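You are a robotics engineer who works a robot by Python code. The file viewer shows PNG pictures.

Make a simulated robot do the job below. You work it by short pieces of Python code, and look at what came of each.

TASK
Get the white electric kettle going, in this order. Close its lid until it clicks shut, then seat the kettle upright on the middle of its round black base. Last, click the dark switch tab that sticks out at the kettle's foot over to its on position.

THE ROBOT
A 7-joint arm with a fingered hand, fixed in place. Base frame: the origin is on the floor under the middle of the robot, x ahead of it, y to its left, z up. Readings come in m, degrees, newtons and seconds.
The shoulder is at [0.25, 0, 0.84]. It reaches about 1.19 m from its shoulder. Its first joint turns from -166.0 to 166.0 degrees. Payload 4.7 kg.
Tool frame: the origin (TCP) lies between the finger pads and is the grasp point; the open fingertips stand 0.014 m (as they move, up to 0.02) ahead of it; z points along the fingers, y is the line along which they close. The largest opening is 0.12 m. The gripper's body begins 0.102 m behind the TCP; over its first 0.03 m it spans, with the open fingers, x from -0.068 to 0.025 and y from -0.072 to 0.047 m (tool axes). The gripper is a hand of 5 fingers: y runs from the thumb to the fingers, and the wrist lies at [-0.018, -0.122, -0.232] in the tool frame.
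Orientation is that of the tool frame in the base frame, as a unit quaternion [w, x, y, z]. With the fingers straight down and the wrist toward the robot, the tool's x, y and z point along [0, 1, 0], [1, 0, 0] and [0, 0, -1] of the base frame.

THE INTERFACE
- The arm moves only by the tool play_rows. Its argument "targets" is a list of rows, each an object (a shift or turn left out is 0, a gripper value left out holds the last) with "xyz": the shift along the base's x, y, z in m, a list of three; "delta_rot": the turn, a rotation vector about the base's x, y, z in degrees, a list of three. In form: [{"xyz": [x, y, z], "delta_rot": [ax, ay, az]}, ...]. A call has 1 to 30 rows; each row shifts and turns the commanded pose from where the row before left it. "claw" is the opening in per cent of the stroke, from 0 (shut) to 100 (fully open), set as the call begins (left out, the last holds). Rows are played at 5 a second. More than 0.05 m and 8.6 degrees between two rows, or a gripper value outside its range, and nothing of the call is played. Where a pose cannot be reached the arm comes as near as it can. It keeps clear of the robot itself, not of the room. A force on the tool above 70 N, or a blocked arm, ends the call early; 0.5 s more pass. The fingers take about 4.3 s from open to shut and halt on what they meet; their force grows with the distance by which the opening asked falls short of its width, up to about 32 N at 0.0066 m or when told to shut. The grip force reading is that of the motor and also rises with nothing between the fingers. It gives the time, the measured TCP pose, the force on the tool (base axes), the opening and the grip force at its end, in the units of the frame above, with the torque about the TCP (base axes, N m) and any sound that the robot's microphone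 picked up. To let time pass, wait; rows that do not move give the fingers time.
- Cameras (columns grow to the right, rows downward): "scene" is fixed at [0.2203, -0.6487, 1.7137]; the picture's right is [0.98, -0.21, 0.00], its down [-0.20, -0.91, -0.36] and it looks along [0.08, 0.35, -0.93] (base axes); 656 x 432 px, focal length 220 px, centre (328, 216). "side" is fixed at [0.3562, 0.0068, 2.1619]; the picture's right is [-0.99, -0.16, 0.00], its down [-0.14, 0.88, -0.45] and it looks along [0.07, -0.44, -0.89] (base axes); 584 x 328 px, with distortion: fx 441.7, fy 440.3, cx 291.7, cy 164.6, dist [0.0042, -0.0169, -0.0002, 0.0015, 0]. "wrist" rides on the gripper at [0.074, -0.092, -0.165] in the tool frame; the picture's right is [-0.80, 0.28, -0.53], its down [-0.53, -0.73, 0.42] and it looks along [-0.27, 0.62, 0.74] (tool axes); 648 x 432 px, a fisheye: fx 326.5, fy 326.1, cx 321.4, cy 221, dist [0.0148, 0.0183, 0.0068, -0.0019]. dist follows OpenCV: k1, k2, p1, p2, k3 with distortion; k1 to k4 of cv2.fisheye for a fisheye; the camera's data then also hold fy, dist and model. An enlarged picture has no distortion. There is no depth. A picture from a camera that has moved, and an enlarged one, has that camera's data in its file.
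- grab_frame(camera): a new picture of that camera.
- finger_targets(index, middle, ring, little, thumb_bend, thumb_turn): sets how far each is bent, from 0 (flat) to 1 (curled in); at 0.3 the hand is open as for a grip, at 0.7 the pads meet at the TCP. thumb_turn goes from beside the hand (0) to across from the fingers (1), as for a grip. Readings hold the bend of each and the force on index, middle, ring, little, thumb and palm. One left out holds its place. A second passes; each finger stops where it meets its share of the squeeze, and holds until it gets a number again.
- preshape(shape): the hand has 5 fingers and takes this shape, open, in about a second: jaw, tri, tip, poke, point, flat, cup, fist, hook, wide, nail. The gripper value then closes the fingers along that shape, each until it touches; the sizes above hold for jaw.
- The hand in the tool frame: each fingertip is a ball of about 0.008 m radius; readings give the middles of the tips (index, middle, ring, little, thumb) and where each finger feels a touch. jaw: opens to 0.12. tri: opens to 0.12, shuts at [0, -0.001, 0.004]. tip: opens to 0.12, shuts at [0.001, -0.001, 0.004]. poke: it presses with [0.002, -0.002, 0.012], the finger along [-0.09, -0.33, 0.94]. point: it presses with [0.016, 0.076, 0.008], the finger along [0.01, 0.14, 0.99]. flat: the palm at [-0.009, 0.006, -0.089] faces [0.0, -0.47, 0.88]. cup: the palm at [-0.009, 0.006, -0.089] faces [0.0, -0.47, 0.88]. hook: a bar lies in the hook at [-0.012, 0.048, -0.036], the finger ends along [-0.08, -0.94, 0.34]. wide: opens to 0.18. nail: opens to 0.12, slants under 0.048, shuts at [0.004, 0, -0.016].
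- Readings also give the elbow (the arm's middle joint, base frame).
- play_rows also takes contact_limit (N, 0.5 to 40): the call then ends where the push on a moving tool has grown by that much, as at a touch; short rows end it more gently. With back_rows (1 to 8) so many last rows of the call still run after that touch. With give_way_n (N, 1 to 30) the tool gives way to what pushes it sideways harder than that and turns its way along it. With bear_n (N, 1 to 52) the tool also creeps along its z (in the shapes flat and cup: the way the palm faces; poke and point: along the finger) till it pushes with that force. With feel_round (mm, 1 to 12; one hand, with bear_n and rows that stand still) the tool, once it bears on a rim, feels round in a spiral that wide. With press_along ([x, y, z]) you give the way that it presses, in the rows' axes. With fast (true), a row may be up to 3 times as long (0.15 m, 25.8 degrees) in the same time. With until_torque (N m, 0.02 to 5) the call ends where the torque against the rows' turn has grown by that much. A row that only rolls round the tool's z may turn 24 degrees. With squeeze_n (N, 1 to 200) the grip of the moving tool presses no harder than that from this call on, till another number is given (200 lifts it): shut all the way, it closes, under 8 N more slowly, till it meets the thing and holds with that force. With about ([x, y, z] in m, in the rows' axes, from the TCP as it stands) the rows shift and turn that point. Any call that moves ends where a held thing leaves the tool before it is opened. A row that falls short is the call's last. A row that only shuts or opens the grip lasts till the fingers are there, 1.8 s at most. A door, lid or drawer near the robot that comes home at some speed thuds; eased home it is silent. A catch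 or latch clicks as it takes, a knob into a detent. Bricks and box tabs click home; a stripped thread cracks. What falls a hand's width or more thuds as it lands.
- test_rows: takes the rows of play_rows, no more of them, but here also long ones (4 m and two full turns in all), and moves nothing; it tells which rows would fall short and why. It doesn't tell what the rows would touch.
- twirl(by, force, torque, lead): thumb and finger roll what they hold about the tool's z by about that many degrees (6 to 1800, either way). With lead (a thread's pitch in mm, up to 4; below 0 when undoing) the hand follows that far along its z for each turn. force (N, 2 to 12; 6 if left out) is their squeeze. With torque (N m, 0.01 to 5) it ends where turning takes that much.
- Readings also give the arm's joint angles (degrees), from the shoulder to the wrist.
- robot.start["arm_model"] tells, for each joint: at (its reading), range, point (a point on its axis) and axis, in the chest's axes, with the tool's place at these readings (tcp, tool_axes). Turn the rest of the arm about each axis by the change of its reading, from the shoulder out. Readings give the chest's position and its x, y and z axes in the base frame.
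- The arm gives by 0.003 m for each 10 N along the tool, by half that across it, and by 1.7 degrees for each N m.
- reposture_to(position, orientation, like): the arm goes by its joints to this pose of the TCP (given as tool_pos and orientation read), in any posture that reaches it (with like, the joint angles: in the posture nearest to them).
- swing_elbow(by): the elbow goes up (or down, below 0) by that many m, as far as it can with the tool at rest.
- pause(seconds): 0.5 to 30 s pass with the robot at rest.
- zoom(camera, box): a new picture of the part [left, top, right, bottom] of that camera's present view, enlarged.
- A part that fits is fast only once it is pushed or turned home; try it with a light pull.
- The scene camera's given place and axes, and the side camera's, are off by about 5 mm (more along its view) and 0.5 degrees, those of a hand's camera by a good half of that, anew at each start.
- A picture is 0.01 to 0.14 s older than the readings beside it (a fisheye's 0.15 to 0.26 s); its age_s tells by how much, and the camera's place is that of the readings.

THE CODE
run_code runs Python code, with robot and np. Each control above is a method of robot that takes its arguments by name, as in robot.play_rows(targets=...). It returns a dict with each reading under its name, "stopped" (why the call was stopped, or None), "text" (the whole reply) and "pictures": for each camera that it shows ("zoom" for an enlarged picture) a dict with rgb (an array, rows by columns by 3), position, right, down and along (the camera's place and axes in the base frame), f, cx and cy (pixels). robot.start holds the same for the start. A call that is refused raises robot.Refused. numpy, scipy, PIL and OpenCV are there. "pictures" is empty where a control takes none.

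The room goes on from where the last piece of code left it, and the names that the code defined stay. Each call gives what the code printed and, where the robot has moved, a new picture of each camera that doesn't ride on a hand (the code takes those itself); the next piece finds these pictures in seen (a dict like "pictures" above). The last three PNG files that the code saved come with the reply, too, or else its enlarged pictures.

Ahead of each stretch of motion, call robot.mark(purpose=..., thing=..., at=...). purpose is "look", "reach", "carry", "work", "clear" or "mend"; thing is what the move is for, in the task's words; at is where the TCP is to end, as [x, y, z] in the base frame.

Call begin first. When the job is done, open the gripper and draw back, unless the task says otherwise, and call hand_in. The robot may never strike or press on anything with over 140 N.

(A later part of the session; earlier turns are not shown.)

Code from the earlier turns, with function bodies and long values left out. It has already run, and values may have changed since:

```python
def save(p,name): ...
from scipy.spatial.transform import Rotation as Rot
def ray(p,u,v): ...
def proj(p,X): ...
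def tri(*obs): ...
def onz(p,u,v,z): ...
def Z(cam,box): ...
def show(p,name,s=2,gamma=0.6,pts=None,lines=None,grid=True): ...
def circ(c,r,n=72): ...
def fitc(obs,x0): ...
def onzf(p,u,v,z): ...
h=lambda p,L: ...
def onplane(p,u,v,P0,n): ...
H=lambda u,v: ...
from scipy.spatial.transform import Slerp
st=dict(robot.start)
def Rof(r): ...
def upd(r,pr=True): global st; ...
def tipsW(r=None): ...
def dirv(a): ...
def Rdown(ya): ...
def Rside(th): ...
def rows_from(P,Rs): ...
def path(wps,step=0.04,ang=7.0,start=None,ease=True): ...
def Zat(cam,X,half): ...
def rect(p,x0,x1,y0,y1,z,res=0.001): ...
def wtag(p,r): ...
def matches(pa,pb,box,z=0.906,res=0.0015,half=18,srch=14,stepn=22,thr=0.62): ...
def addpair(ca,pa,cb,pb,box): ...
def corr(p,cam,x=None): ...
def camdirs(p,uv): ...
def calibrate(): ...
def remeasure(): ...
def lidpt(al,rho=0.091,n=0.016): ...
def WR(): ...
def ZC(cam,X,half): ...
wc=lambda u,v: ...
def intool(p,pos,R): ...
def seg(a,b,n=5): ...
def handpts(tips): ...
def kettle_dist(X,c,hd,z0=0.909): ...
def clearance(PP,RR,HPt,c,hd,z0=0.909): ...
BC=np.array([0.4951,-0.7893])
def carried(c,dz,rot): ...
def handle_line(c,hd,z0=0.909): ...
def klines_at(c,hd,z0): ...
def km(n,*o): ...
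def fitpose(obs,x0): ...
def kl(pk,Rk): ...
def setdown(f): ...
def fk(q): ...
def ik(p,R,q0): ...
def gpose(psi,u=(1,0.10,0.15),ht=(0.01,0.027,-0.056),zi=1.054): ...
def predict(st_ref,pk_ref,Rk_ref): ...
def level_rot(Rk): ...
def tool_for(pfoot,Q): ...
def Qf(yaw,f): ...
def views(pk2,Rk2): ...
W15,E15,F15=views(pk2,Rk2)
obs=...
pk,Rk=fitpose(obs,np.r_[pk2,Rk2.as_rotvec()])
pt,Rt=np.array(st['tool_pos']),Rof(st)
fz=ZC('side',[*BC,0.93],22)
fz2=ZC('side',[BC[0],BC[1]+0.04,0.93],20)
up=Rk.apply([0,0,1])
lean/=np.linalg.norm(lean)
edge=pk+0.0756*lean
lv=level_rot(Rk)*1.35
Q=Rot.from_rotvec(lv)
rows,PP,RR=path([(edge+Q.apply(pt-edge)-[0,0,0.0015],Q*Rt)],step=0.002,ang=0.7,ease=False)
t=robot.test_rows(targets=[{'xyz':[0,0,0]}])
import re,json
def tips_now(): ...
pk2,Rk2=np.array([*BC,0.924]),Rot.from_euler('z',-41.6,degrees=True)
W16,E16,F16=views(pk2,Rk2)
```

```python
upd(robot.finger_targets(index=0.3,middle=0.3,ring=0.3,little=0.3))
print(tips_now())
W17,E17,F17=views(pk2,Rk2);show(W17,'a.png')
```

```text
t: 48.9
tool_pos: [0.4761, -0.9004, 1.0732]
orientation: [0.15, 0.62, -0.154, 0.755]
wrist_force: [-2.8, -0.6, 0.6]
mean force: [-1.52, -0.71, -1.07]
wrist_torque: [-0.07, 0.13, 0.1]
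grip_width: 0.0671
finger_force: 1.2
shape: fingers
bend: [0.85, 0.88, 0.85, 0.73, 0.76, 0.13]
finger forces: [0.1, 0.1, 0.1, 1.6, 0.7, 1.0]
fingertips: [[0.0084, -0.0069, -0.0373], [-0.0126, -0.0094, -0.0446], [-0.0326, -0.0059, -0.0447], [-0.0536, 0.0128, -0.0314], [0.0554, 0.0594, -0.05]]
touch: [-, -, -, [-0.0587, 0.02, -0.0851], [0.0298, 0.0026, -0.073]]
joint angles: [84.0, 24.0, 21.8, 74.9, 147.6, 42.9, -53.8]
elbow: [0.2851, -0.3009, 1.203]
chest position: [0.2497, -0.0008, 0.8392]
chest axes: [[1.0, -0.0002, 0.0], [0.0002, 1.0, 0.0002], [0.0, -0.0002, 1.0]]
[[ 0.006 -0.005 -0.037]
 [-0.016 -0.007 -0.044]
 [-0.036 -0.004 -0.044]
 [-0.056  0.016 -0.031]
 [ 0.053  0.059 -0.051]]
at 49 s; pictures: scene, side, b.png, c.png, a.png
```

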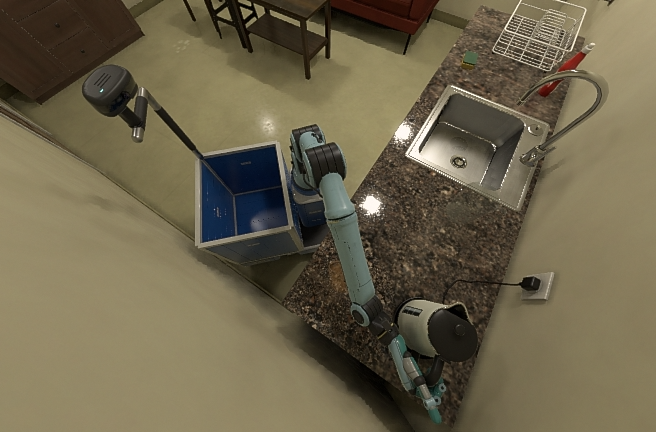

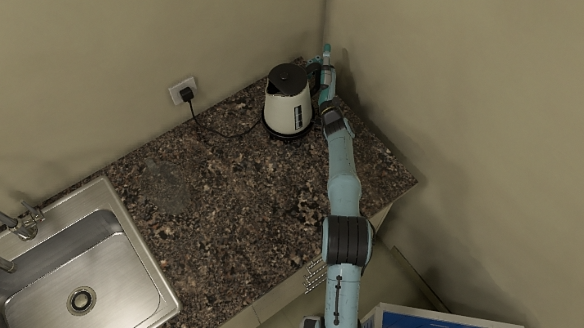

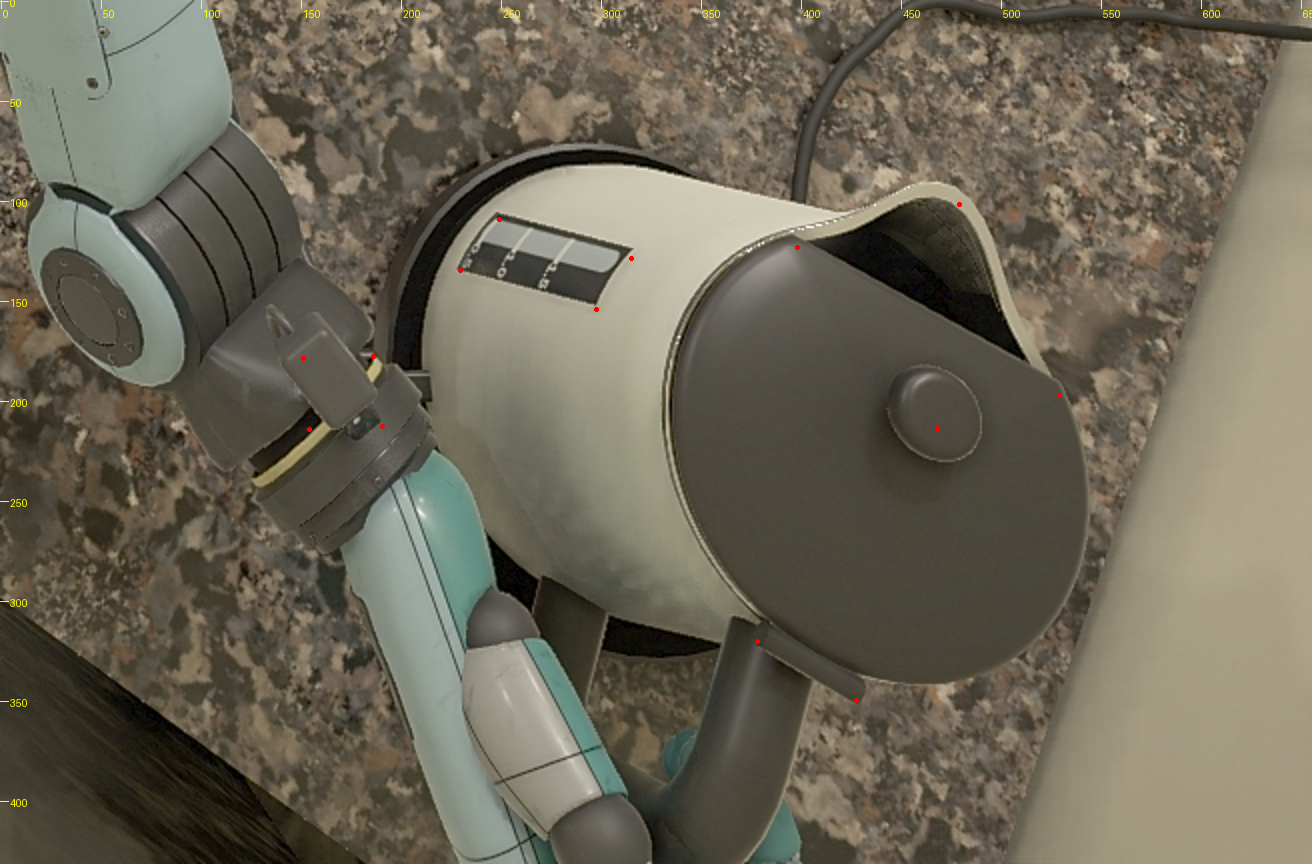

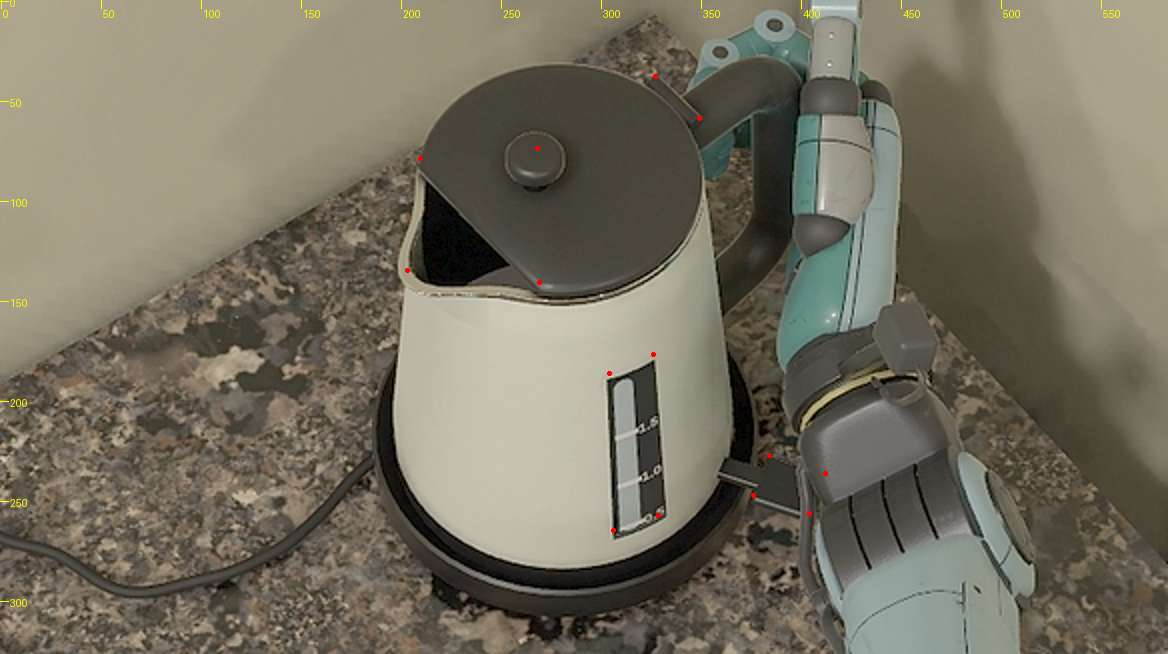

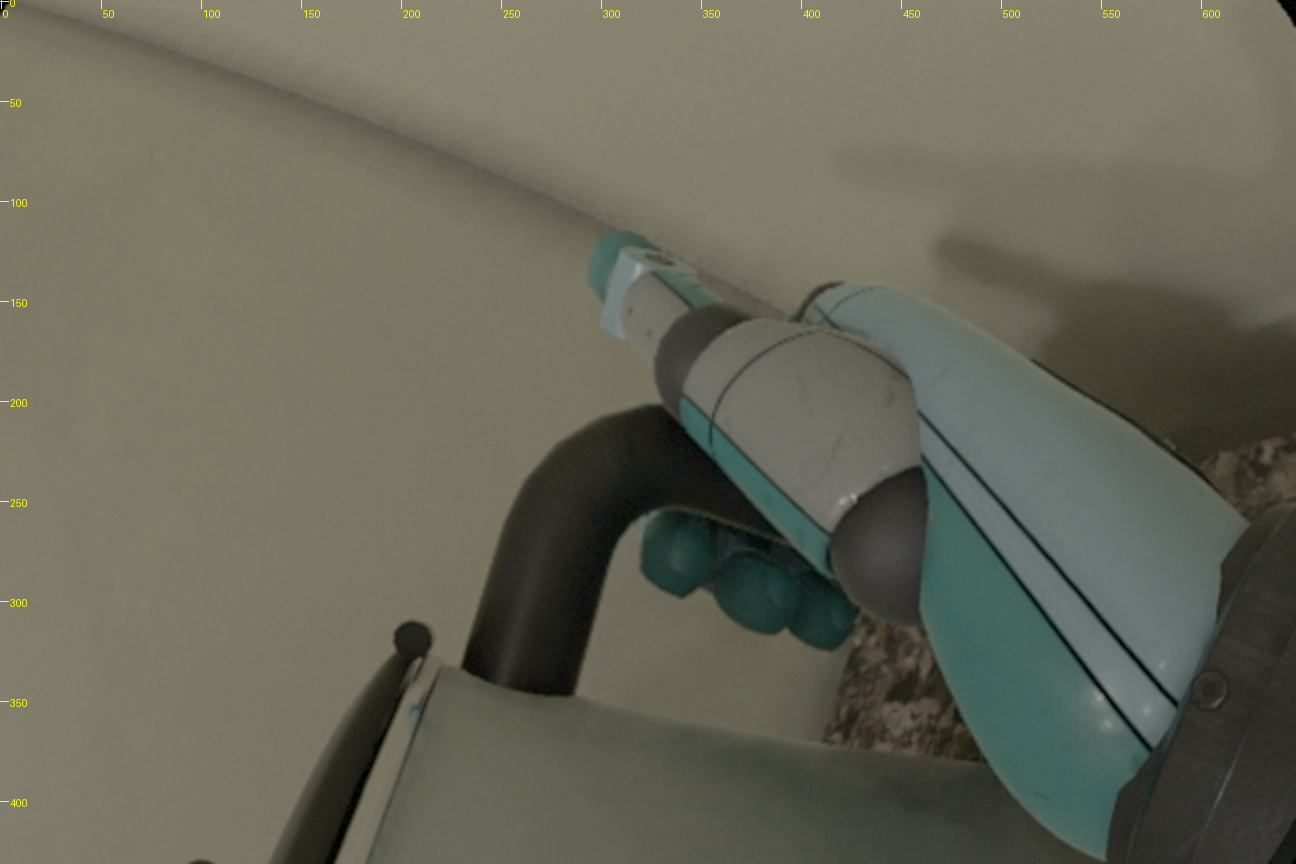

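```python
upd(robot.preshape(shape='hook'))
KC3=np.array([0.4955,-0.787]);hd3=-130.5;td=hd3-60.5+360
def Rtab(ya,tilt): return Rot.from_rotvec(np.cross([0,0,1],dirv(td))*np.radians(tilt))*Rdown(ya)
Rp=Rtab(-55,20)
p0,R0_=np.array(st['tool_pos']),Rof(st)
ex=R0_.apply([0,0.55,-0.83]);ex[2]=0;ex/=np.linalg.norm(ex);print(ex)
sl=Slerp([0,1],Rot.concatenate([R0_,Rp]));print(np.degrees((Rp*R0_.inv()).magnitude()))
mid=np.array([*KC3,1.03])+dirv(td-4)*0.19
wps=[(p0+ex*0.04+[0,0,0.004],R0_),(p0+[-0.10,0.03,0.012],sl(0.12)),(np.array([0.33,-0.80,1.075]),sl(0.55)),(mid,Rp)]
rows,PP,RR=path(wps,step=0.022,ang=7.5)
HPt=handpts(st['fingertips'])
tabc=np.array([*KC3,0.949])+dirv(td)*0.111
def more(PP,RR,HPt):
    o=[];q=st['joint angles']
    for i in range(len(PP)):
        X=RR[i].apply(HPt[:,:3])+PP[i];q,e=ik(PP[i],RR[i],q)
        o.append([((X[:,0]+X[:,1]+0.687)/2**.5-HPt[:,3]).min(),(np.linalg.norm(X-tabc,axis=1)-HPt[:,3]-0.018).min(),q[4],q[5],e])
    return np.array(o).round(3)
np.set_printoptions(suppress=True,linewidth=150)
print(np.c_[PP.round(3),clearance(PP,RR,HPt,KC3,hd3,0.924),more(PP,RR,HPt)])
print(robot.test_rows(targets=rows)['text'])
W18,E18,F18=views(pk2,Rk2)
```

```text
t: 49.8
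tool_pos: [0.4755, -0.9007, 1.0714]
orientation: [0.161, 0.619, -0.14, 0.756]
wrist_force: [-1.4, 0.6, 0.0]
wrist_torque: [0.01, 0.17, 0.03]
grip_width: 0.0396
finger_force: 0.0
shape: hook
bend: [0.61, 0.54, 0.59, 0.68, 0.78, 0.13]
finger forces: [0.0, 0.0, 0.1, 0.1, 0.2, 1.2]
fingertips: [[0.009, 0.0377, -0.0207], [-0.0118, 0.0413, -0.0119], [-0.0328, 0.0362, -0.0195], [-0.0539, 0.0247, -0.0351], [0.0595, 0.0573, -0.0496]]
joint angles: [84.0, 24.2, 22.5, 74.7, 148.9, 45.1, -56.1]
elbow: [0.2808, -0.3071, 1.1966]
chest position: [0.2497, -0.0007, 0.8392]
chest axes: [[1.0, 0.0002, 0.0], [-0.0002, 1.0, 0.0001], [0.0, -0.0001, 1.0]]
[-0.98680672 -0.16190273  0.        ]
96.08804817334371
[[  0.476  -0.901   1.071   0.001  -0.006   0.046   0.087   0.005 148.7    44.9     0.   ]
 [  0.468  -0.903   1.072   0.008   0.001   0.047   0.08    0.008 147.8    45.      0.   ]
 [  0.452  -0.906   1.074   0.024   0.015   0.048   0.067   0.018 146.1    45.4     0.   ]
 [  0.433  -0.907   1.076   0.045   0.018   0.052   0.052   0.032 143.4    46.      0.   ]
 [  0.413  -0.9     1.079   0.07    0.027   0.061   0.043   0.052 137.9    47.      0.   ]
 [  0.394  -0.887   1.082   0.095   0.039   0.07    0.037   0.073 132.9    48.3     0.   ]
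 [  0.378  -0.873   1.083   0.11    0.045   0.079   0.033   0.091 128.4    49.6     0.   ]
 [  0.367  -0.862   1.083   0.116   0.052   0.093   0.029   0.112 121.3    50.7     0.   ]
 [  0.357  -0.849   1.082   0.117   0.059   0.109   0.027   0.132 113.8    51.8     0.   ]
 [  0.349  -0.837   1.081   0.117   0.066   0.121   0.026   0.136 106.6    53.      0.   ]
 [  0.341  -0.824   1.079   0.116   0.073   0.132   0.028   0.14   99.8    54.      0.   ]
 [  0.335  -0.812   1.077   0.113   0.075   0.137   0.032   0.143  93.3    55.      0.   ]
 [  0.33   -0.8     1.075   0.105   0.075   0.141   0.037   0.142  87.     55.8     0.   ]
 [  0.326  -0.789   1.072   0.095   0.076   0.144   0.041   0.139  81.     56.4     0.   ]
 [  0.322  -0.779   1.066   0.084   0.077   0.145   0.047   0.133  75.3    56.9     0.   ]
 [  0.318  -0.768   1.059   0.075   0.08    0.144   0.054   0.125  69.9    57.      0.   ]
 [  0.315  -0.758   1.051   0.067   0.084   0.141   0.063   0.116  64.7    56.8     0.   ]
 [  0.313  -0.748   1.041   0.06    0.09    0.136   0.074   0.105  59.5    56.1     0.   ]
 [  0.312  -0.741   1.034   0.055   0.091   0.132   0.083   0.097  55.7    55.3     0.   ]
 [  0.312  -0.738   1.03    0.053   0.092   0.13    0.088   0.093  53.9    54.9     0.   ]]
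every row is in reach
fingertips at the last pose, as now bent (base frame): [[0.333, -0.763, 1.059], [0.321, -0.779, 1.048], [0.3, -0.786, 1.047], [0.271, -0.789, 1.054], [0.371, -0.747, 1.104]]
at 50 s; pictures: scene, side, b.png, c.png
```

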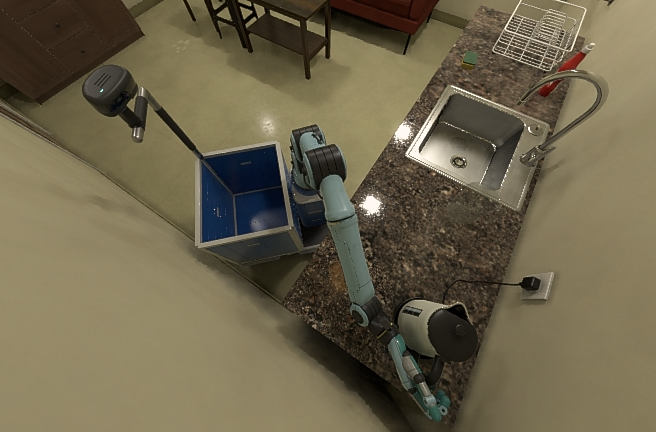

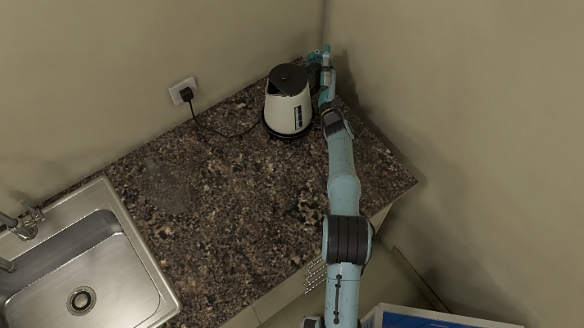

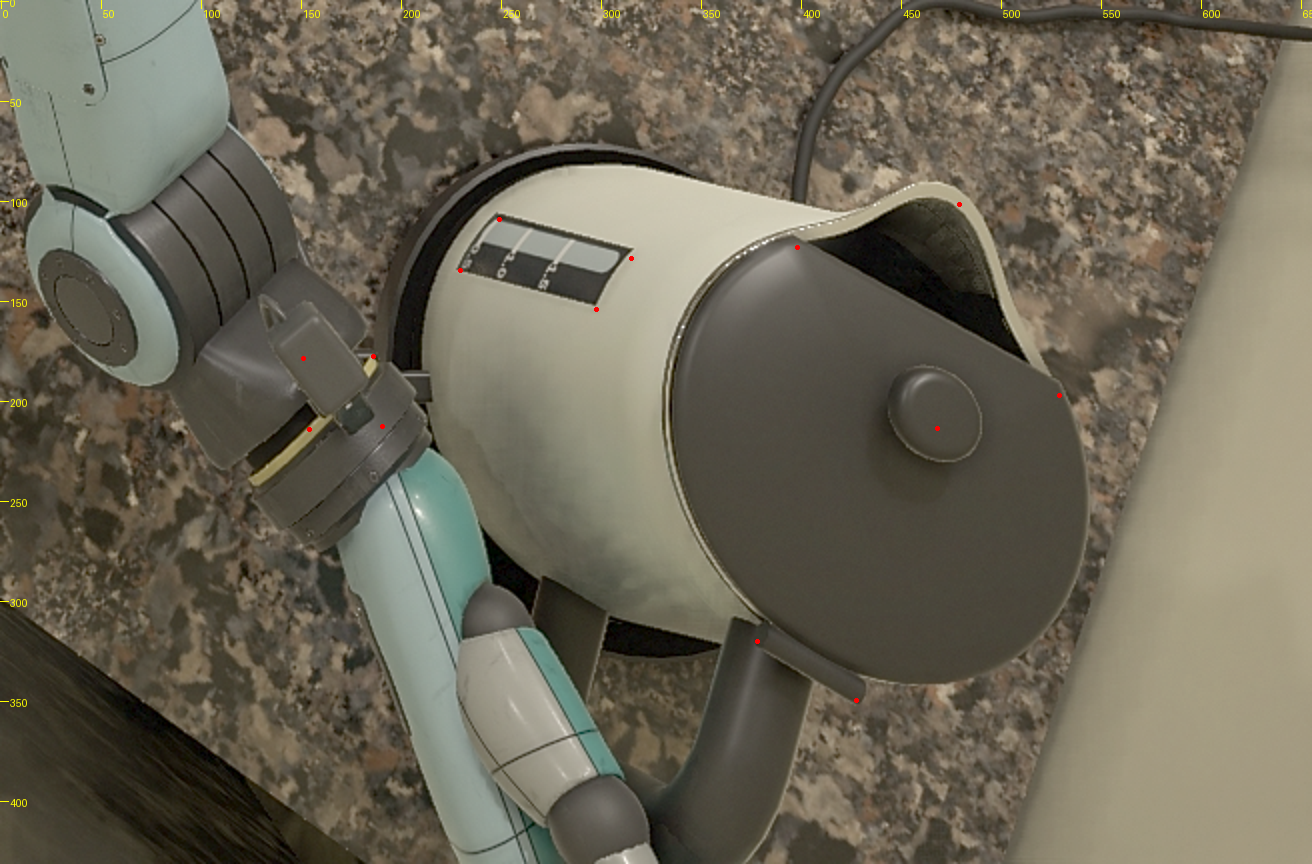

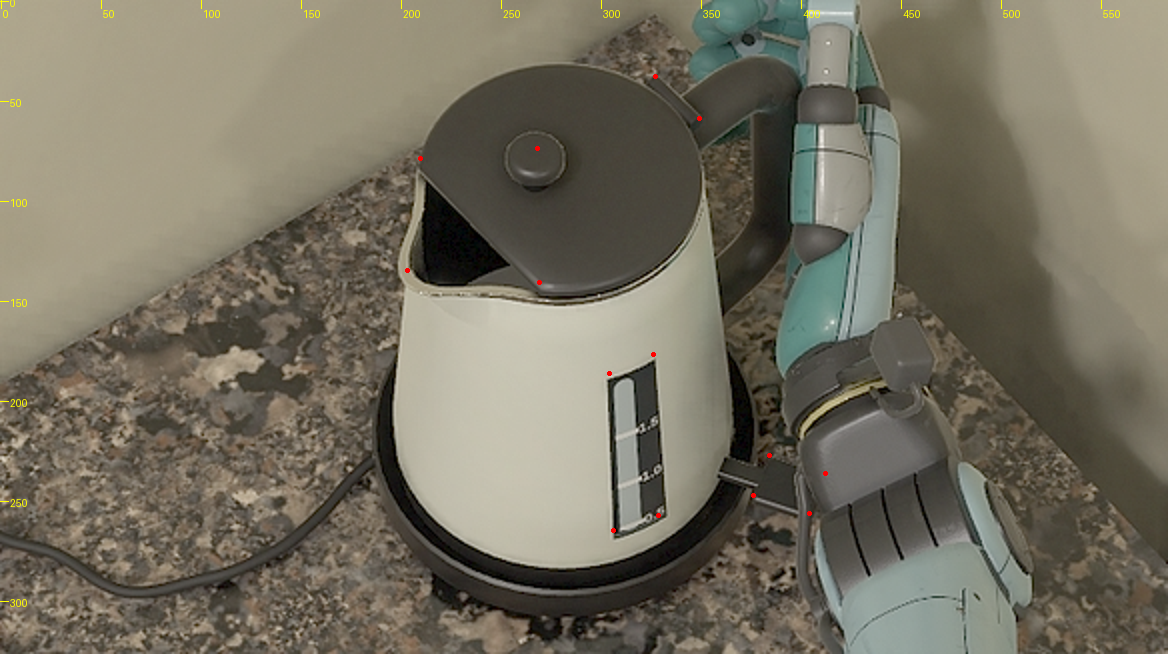

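```python
wps=[(p0+ex*0.04+[0,0,0.004],R0_),(p0+[-0.088,0.036,0.012],sl(0.10)),(np.array([0.348,-0.782,1.072]),sl(0.5)),(mid,Rp)]
rows,PP,RR=path(wps,step=0.022,ang=7.5)
cl=clearance(PP,RR,HPt,KC3,hd3,0.924);mo=more(PP,RR,HPt)
print(np.c_[PP.round(3),cl,mo])
t=robot.test_rows(targets=rows)
if 'every row' in t['text'] and cl[2:,1].min()>0.012 and mo[:,0].min()>0.04:
    robot.mark(purpose='clear',thing='kettle handle',at=mid.tolist())
    upd(robot.play_rows(targets=rows))
    W19=WR();show(W19,'a.png',pts=[tabc])
    E19=ZC('scene',[0.46,-0.78,0.98],50);show(E19,'b.png',pts=[tabc])
    F19=ZC('side',[0.46,-0.78,0.96],32);show(F19,'c.png',pts=[tabc],gamma=0.5)
```

```text
[[  0.476  -0.901   1.071   0.001  -0.006   0.046   0.087   0.005 148.7    44.9     0.   ]
 [  0.468  -0.904   1.072   0.008   0.002   0.047   0.079   0.008 147.8    45.      0.   ]
 [  0.452  -0.907   1.074   0.025   0.015   0.048   0.066   0.018 146.     45.4     0.   ]
 [  0.433  -0.907   1.076   0.045   0.017   0.051   0.052   0.031 143.5    46.      0.   ]
 [  0.415  -0.898   1.079   0.067   0.023   0.06    0.046   0.049 138.7    47.      0.   ]
 [  0.399  -0.881   1.082   0.089   0.03    0.069   0.047   0.067 134.4    48.4     0.   ]
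 [  0.387  -0.864   1.083   0.097   0.034   0.077   0.047   0.084 130.3    49.6     0.   ]
 [  0.378  -0.848   1.083   0.1     0.04    0.092   0.046   0.104 122.6    50.7     0.   ]
 [  0.37   -0.831   1.081   0.097   0.048   0.108   0.048   0.115 115.4    51.8     0.   ]
 [  0.363  -0.814   1.079   0.095   0.057   0.119   0.052   0.115 108.4    52.8     0.   ]
 [  0.356  -0.798   1.076   0.093   0.062   0.128   0.057   0.116 101.7    53.6     0.   ]
 [  0.35   -0.785   1.073   0.092   0.067   0.132   0.061   0.12   95.2    54.3     0.   ]
 [  0.344  -0.776   1.07    0.086   0.071   0.136   0.064   0.121  88.7    55.      0.   ]
 [  0.338  -0.767   1.065   0.079   0.075   0.138   0.065   0.121  82.6    55.5     0.   ]
 [  0.332  -0.759   1.06    0.072   0.079   0.139   0.068   0.117  76.7    55.9     0.   ]
 [  0.327  -0.752   1.054   0.066   0.084   0.138   0.072   0.112  70.9    56.1     0.   ]
 [  0.322  -0.745   1.047   0.062   0.088   0.137   0.077   0.107  65.4    56.      0.   ]
 [  0.317  -0.741   1.039   0.058   0.092   0.134   0.082   0.1    59.9    55.6     0.   ]
 [  0.313  -0.739   1.033   0.055   0.092   0.131   0.086   0.095  55.8    55.2     0.   ]
 [  0.312  -0.738   1.03    0.053   0.092   0.13    0.088   0.093  53.9    54.9     0.   ]]
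t: 54.6
tool_pos: [0.3137, -0.7391, 1.0298]
orientation: [0.082, 0.938, 0.299, 0.157]
wrist_force: [-0.3, 0.8, -0.4]
wrist_torque: [-0.02, 0.02, 0.0]
grip_width: 0.0396
finger_force: 0.0
shape: hook
bend: [0.59, 0.52, 0.58, 0.67, 0.78, 0.13]
finger forces: [0.1, 0.0, 0.0, 0.0, 0.0, 0.1]
fingertips: [[0.0093, 0.0391, -0.0201], [-0.012, 0.0439, -0.012], [-0.0341, 0.0365, -0.018], [-0.055, 0.0258, -0.0353], [0.058, 0.0569, -0.0503]]
joint angles: [98.7, 14.3, 13.8, 75.2, 54.2, 55.7, -62.7]
elbow: [0.2182, -0.2101, 1.271]
joints allow a turn about the tool's z of: [150.0, -80.0]
chest position: [0.2498, -0.0007, 0.8392]
chest axes: [[1.0, 0.0, -0.0001], [0.0, 1.0, 0.0001], [0.0001, -0.0001, 1.0]]
at 55 s; pictures: scene, side, a.png, b.png, c.png
```

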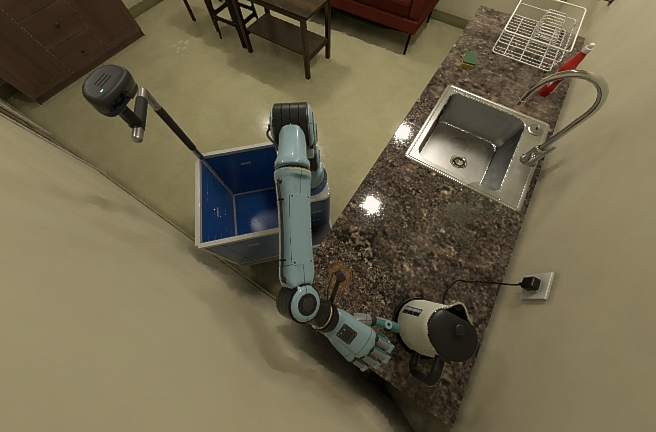

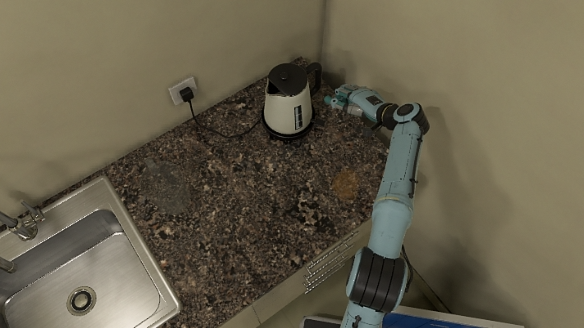

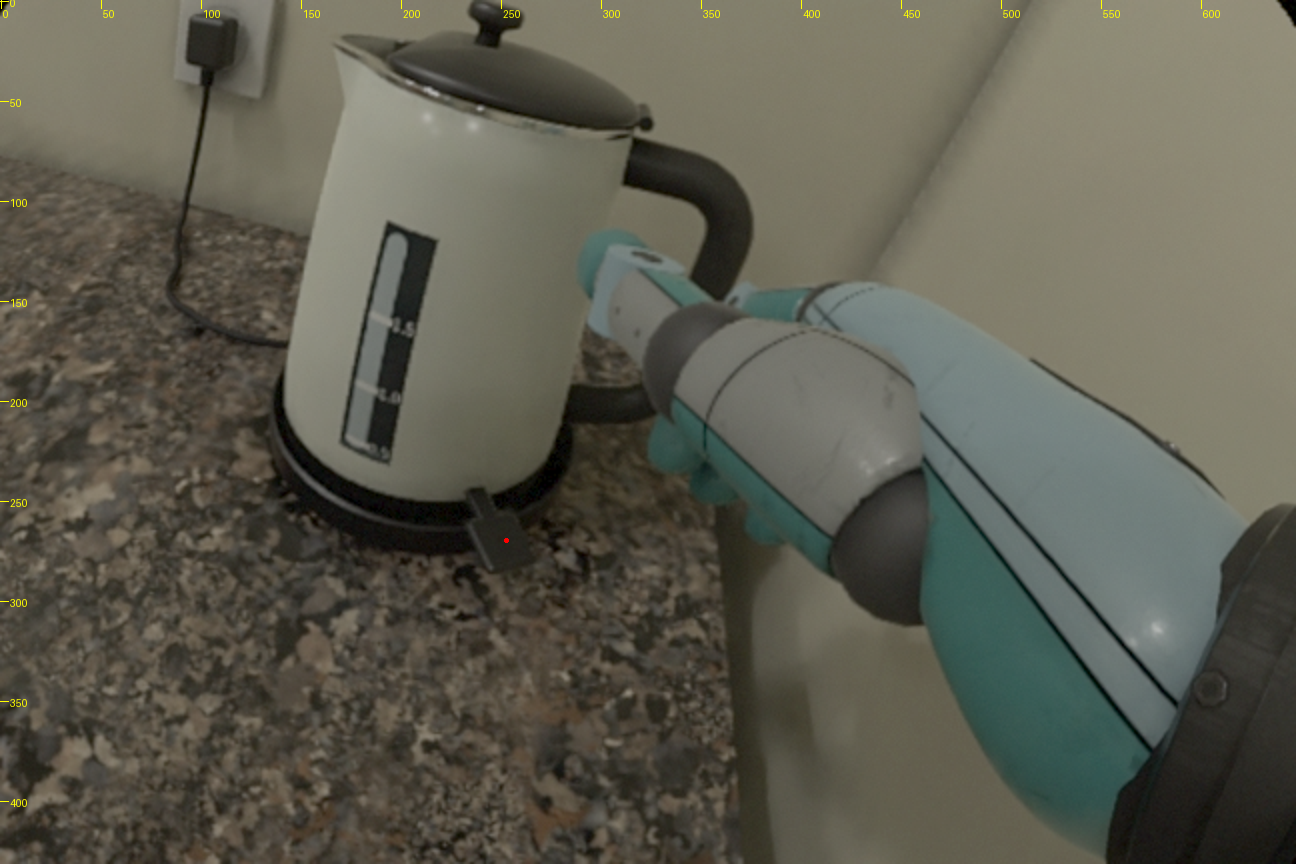

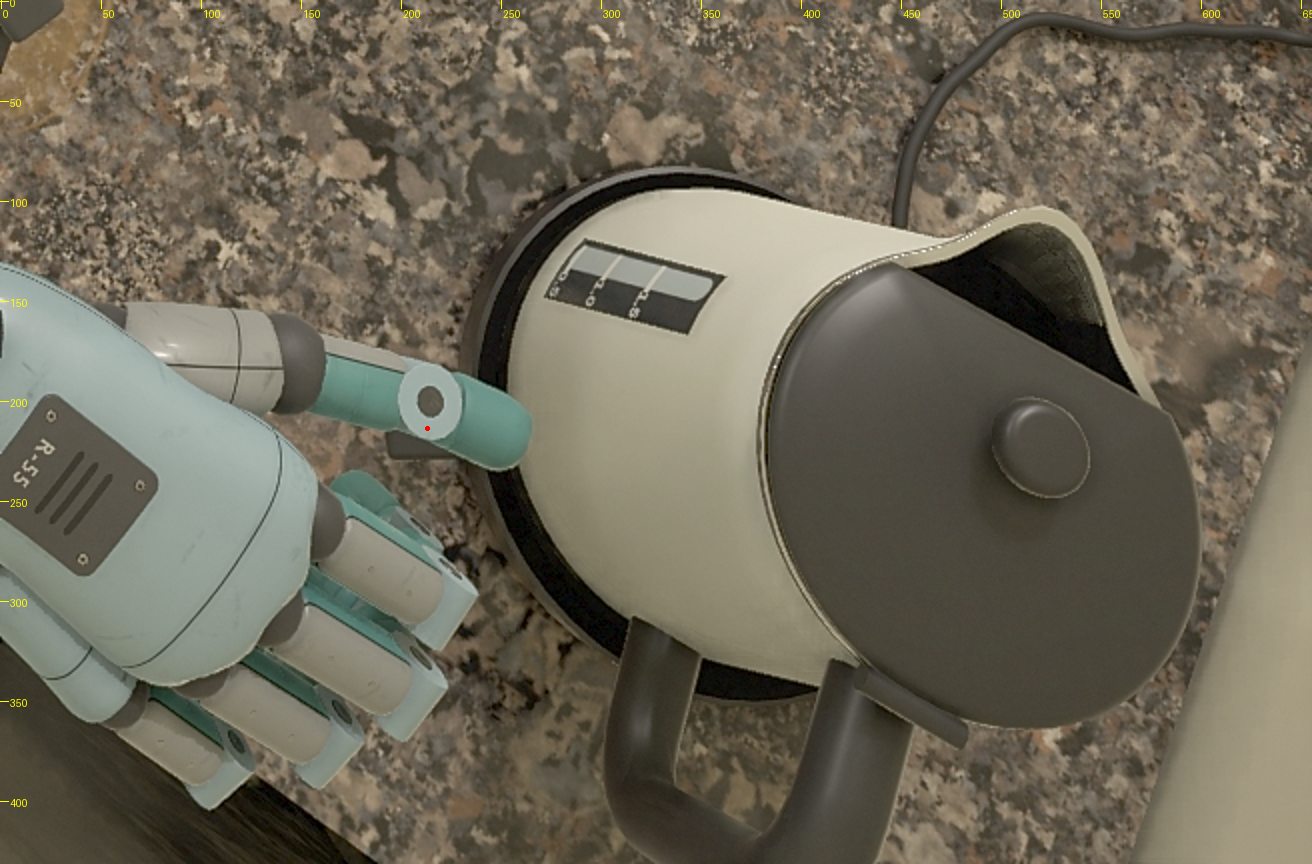

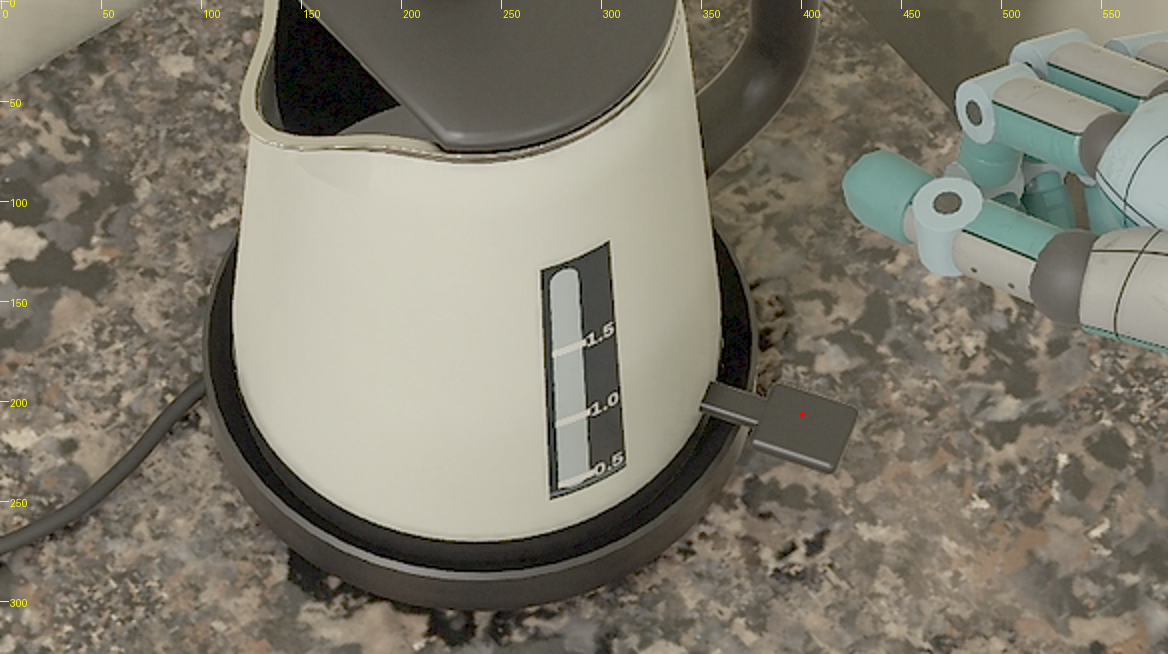

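```python
def WZ(box):
    return corr(wtag(robot.zoom(camera='wrist',box=box)['pictures']['zoom'],st),'wrist')
robot.mark(purpose='reach',thing='switch tab',at=(tabc+[0,0,0.02]).tolist())
upd(robot.preshape(shape='poke'))
w20=WZ([195,215,295,305]);show(w20,'a.png',gamma=0.5,pts=[tabc])
e20=ZC('scene',tabc,17);show(e20,'b.png',gamma=0.5,pts=[tabc])
f20=ZC('side',tabc,20);show(f20,'c.png',gamma=0.5,pts=[tabc])
```

```text
t: 56.2
tool_pos: [0.3122, -0.74, 1.0289]
orientation: [0.083, 0.938, 0.297, 0.157]
wrist_force: [0.5, -0.3, -0.6]
wrist_torque: [0.0, -0.02, 0.0]
grip_width: 0.0
finger_force: 0.0
shape: poke
bend: [0.7, 0.9, 0.93, 0.93, 1.0, 0.9]
finger forces: [0.0, 0.0, 0.1, 0.0, 0.0, 0.1]
fingertips: [[0.0015, 0.0033, 0.0043], [-0.0103, -0.0046, -0.0499], [-0.0297, -0.0082, -0.062], [-0.0453, -0.0105, -0.0664], [0.0165, -0.0002, -0.0429]]
joint angles: [98.7, 14.4, 13.8, 75.1, 54.2, 55.7, -62.6]
elbow: [0.2177, -0.2113, 1.2715]
chest position: [0.2498, -0.0007, 0.8392]
chest axes: [[1.0, 0.0, -0.0001], [0.0, 1.0, 0.0001], [0.0001, -0.0001, 1.0]]
at 56 s; pictures: scene, side, a.png, b.png, c.png
```

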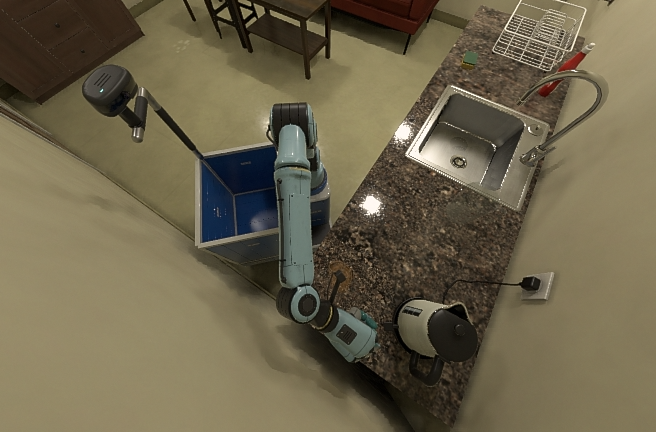

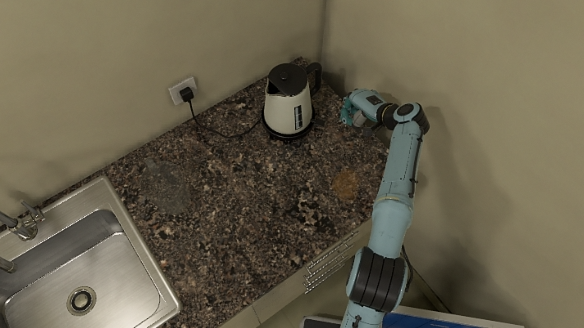

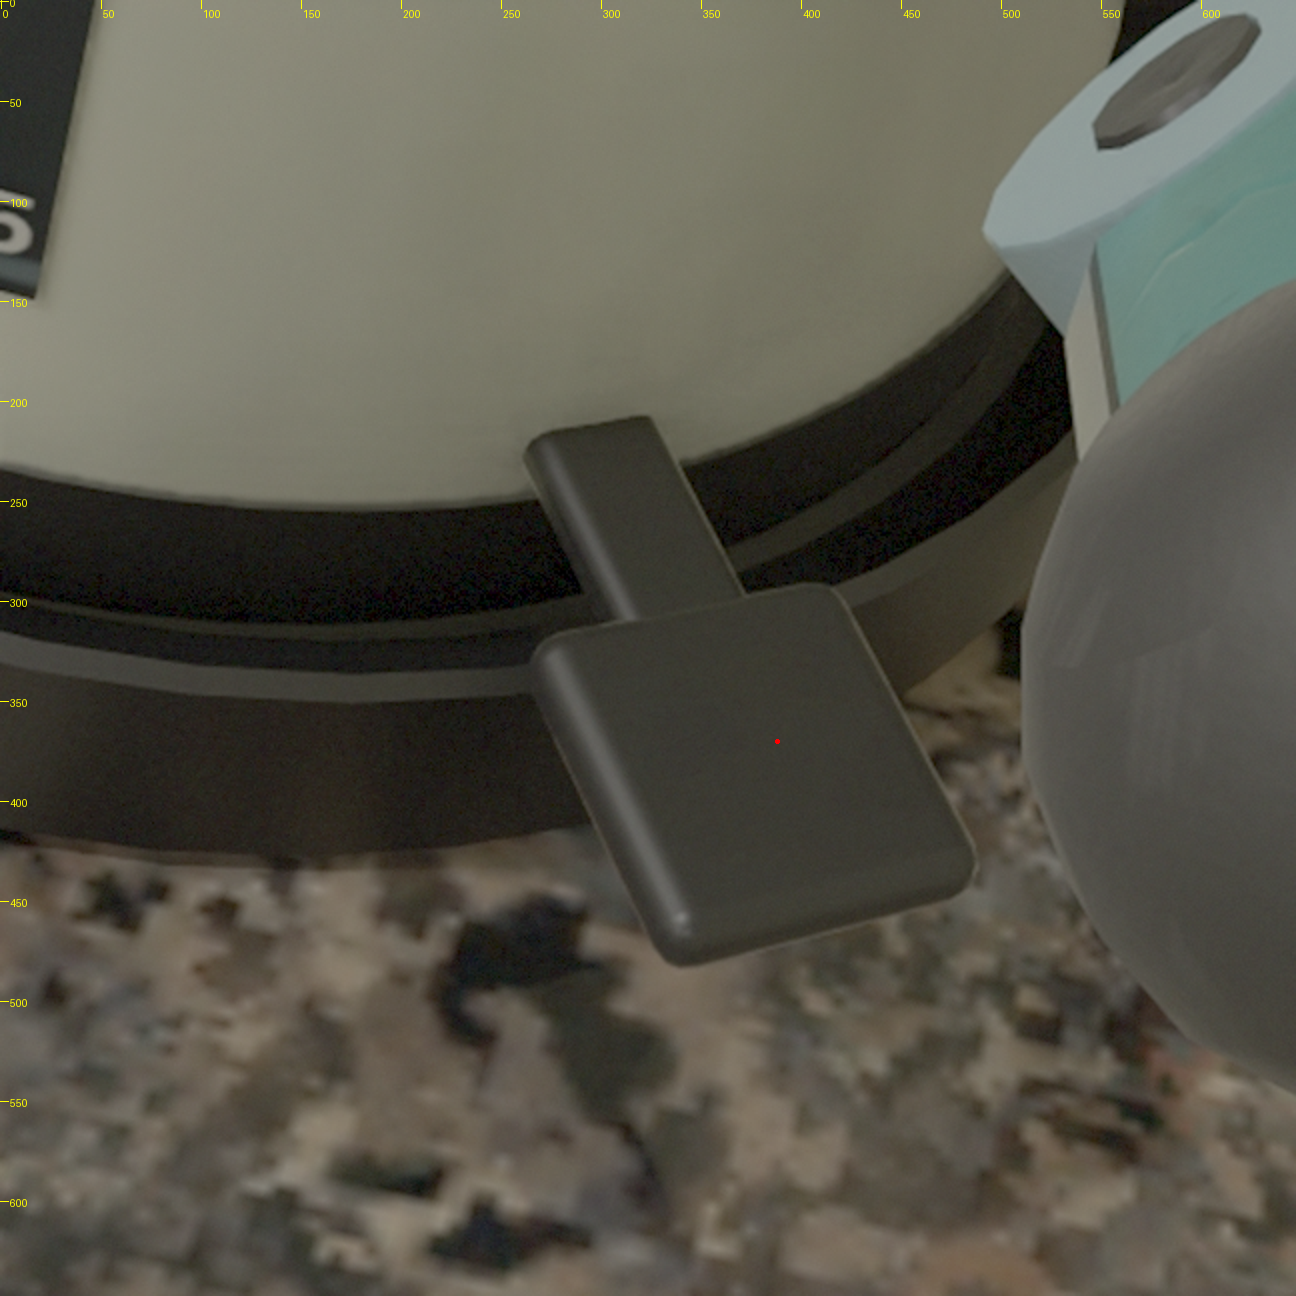

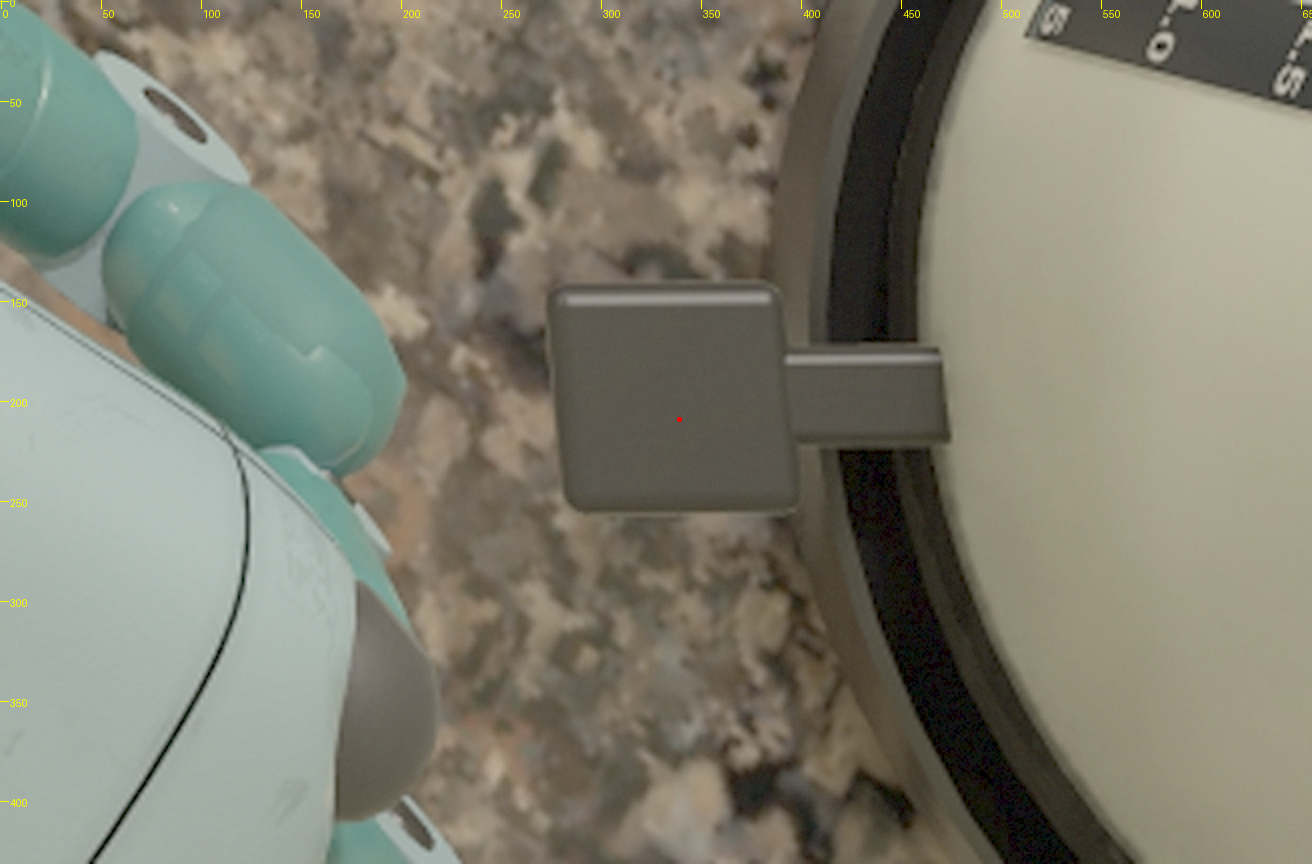

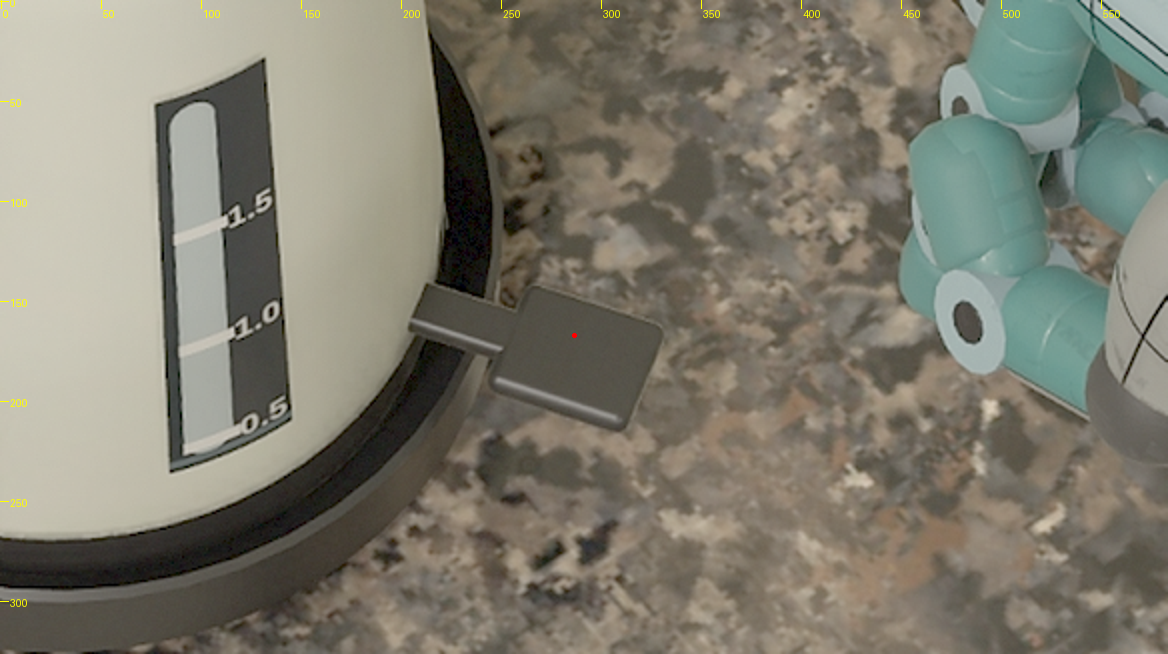

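```python
TC,e=tri((w20,*H(755,748)),(e20,*H(675,398)),(f20,*H(577,351)));print(TC,e)
print('root',tri((w20,*H(600,423)),(e20,*H(944,398)),(f20,*H(421,300))))
print('end',tri((w20,*H(820,880)),(e20,*H(572,400)),(f20,*H(637,372))))
off=Rp.apply([0.003,0,0.0038])
ball=TC+dirv(td)*0.001+[0,0,0.008+0.012]
above=ball-off
p0=np.array(st['tool_pos'])
rows,PP,RR=path([(above+dirv(td)*0.012+[0,0,0.02],Rp),(above,Rp)],step=0.018)
P=[(0.003,0,0.004,0.009),(0.007,0.007,-0.016,0.01),(0.01,0.02,-0.042,0.011),(0.013,0.036,-0.088,0.015),(-0.012,0.037,-0.083,0.013),(0.016,0,-0.045,0.012),(0.01,-0.02,-0.038,0.013),(0.074,-0.092,-0.165,0.025),(-0.018,-0.06,-0.15,0.045),(-0.06,0.02,-0.058,0.012),(-0.037,0.02,-0.038,0.012)]
print(clearance([above,above-[0,0,0.03]],[Rp,Rp],np.array(P),KC3,hd3,0.924))
robot.mark(purpose='reach',thing='switch tab',at=above.tolist())
upd(robot.play_rows(targets=rows))
print(tipsW()[0],ball)
e21=ZC('scene',TC+[0,0,0.03],25);show(e21,'b.png',gamma=0.5,pts=[TC,tipsW()[0]])
f21=ZC('side',TC+[0,0,0.02],22);show(f21,'c.png',gamma=0.5,pts=[TC,tipsW()[0]])
w21=WZ([240,230,360,350]);show(w21,'a.png',gamma=0.5,pts=[TC,tipsW()[0]])
```

```text
[ 0.3862 -0.763   0.9495] [0.0006, 0.0006, 0.0012]
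root (array([ 0.4184, -0.7698,  0.9501]), [0.0008, 0.0008, 0.0015])
end (array([ 0.3738, -0.7605,  0.949 ]), [0.0007, 0.0006, 0.0013])
[[0.028 0.071 0.051]
 [0.026 0.075 0.021]]
t: 58.3
tool_pos: [0.3822, -0.7622, 0.971]
orientation: [0.081, 0.94, 0.297, 0.151]
wrist_force: [-0.6, -0.7, 0.3]
wrist_torque: [-0.01, -0.01, 0.02]
grip_width: 0.0
finger_force: 0.1
shape: poke
bend: [0.71, 0.93, 0.95, 0.96, 1.0, 1.0]
finger forces: [0.1, 0.0, 0.0, 0.0, 0.1, 0.0]
fingertips: [[0.0032, -0.0009, 0.0031], [-0.0115, -0.0042, -0.0562], [-0.0303, -0.008, -0.0647], [-0.0438, -0.0098, -0.0724], [0.0065, -0.0038, -0.0495]]
joint angles: [92.1, 16.4, 16.6, 75.7, 56.0, 47.0, -63.5]
elbow: [0.2426, -0.2366, 1.2547]
joints allow a turn about the tool's z of: [150.0, -90.0]
chest position: [0.2498, -0.0007, 0.8392]
chest axes: [[1.0, 0.0, -0.0001], [0.0, 1.0, 0.0002], [0.0001, -0.0002, 1.0]]
[ 0.3852384  -0.75980133  0.96861788] [ 0.38521837 -0.76280919  0.9695    ]
at 58 s; pictures: scene, side, b.png, c.png, a.png
```

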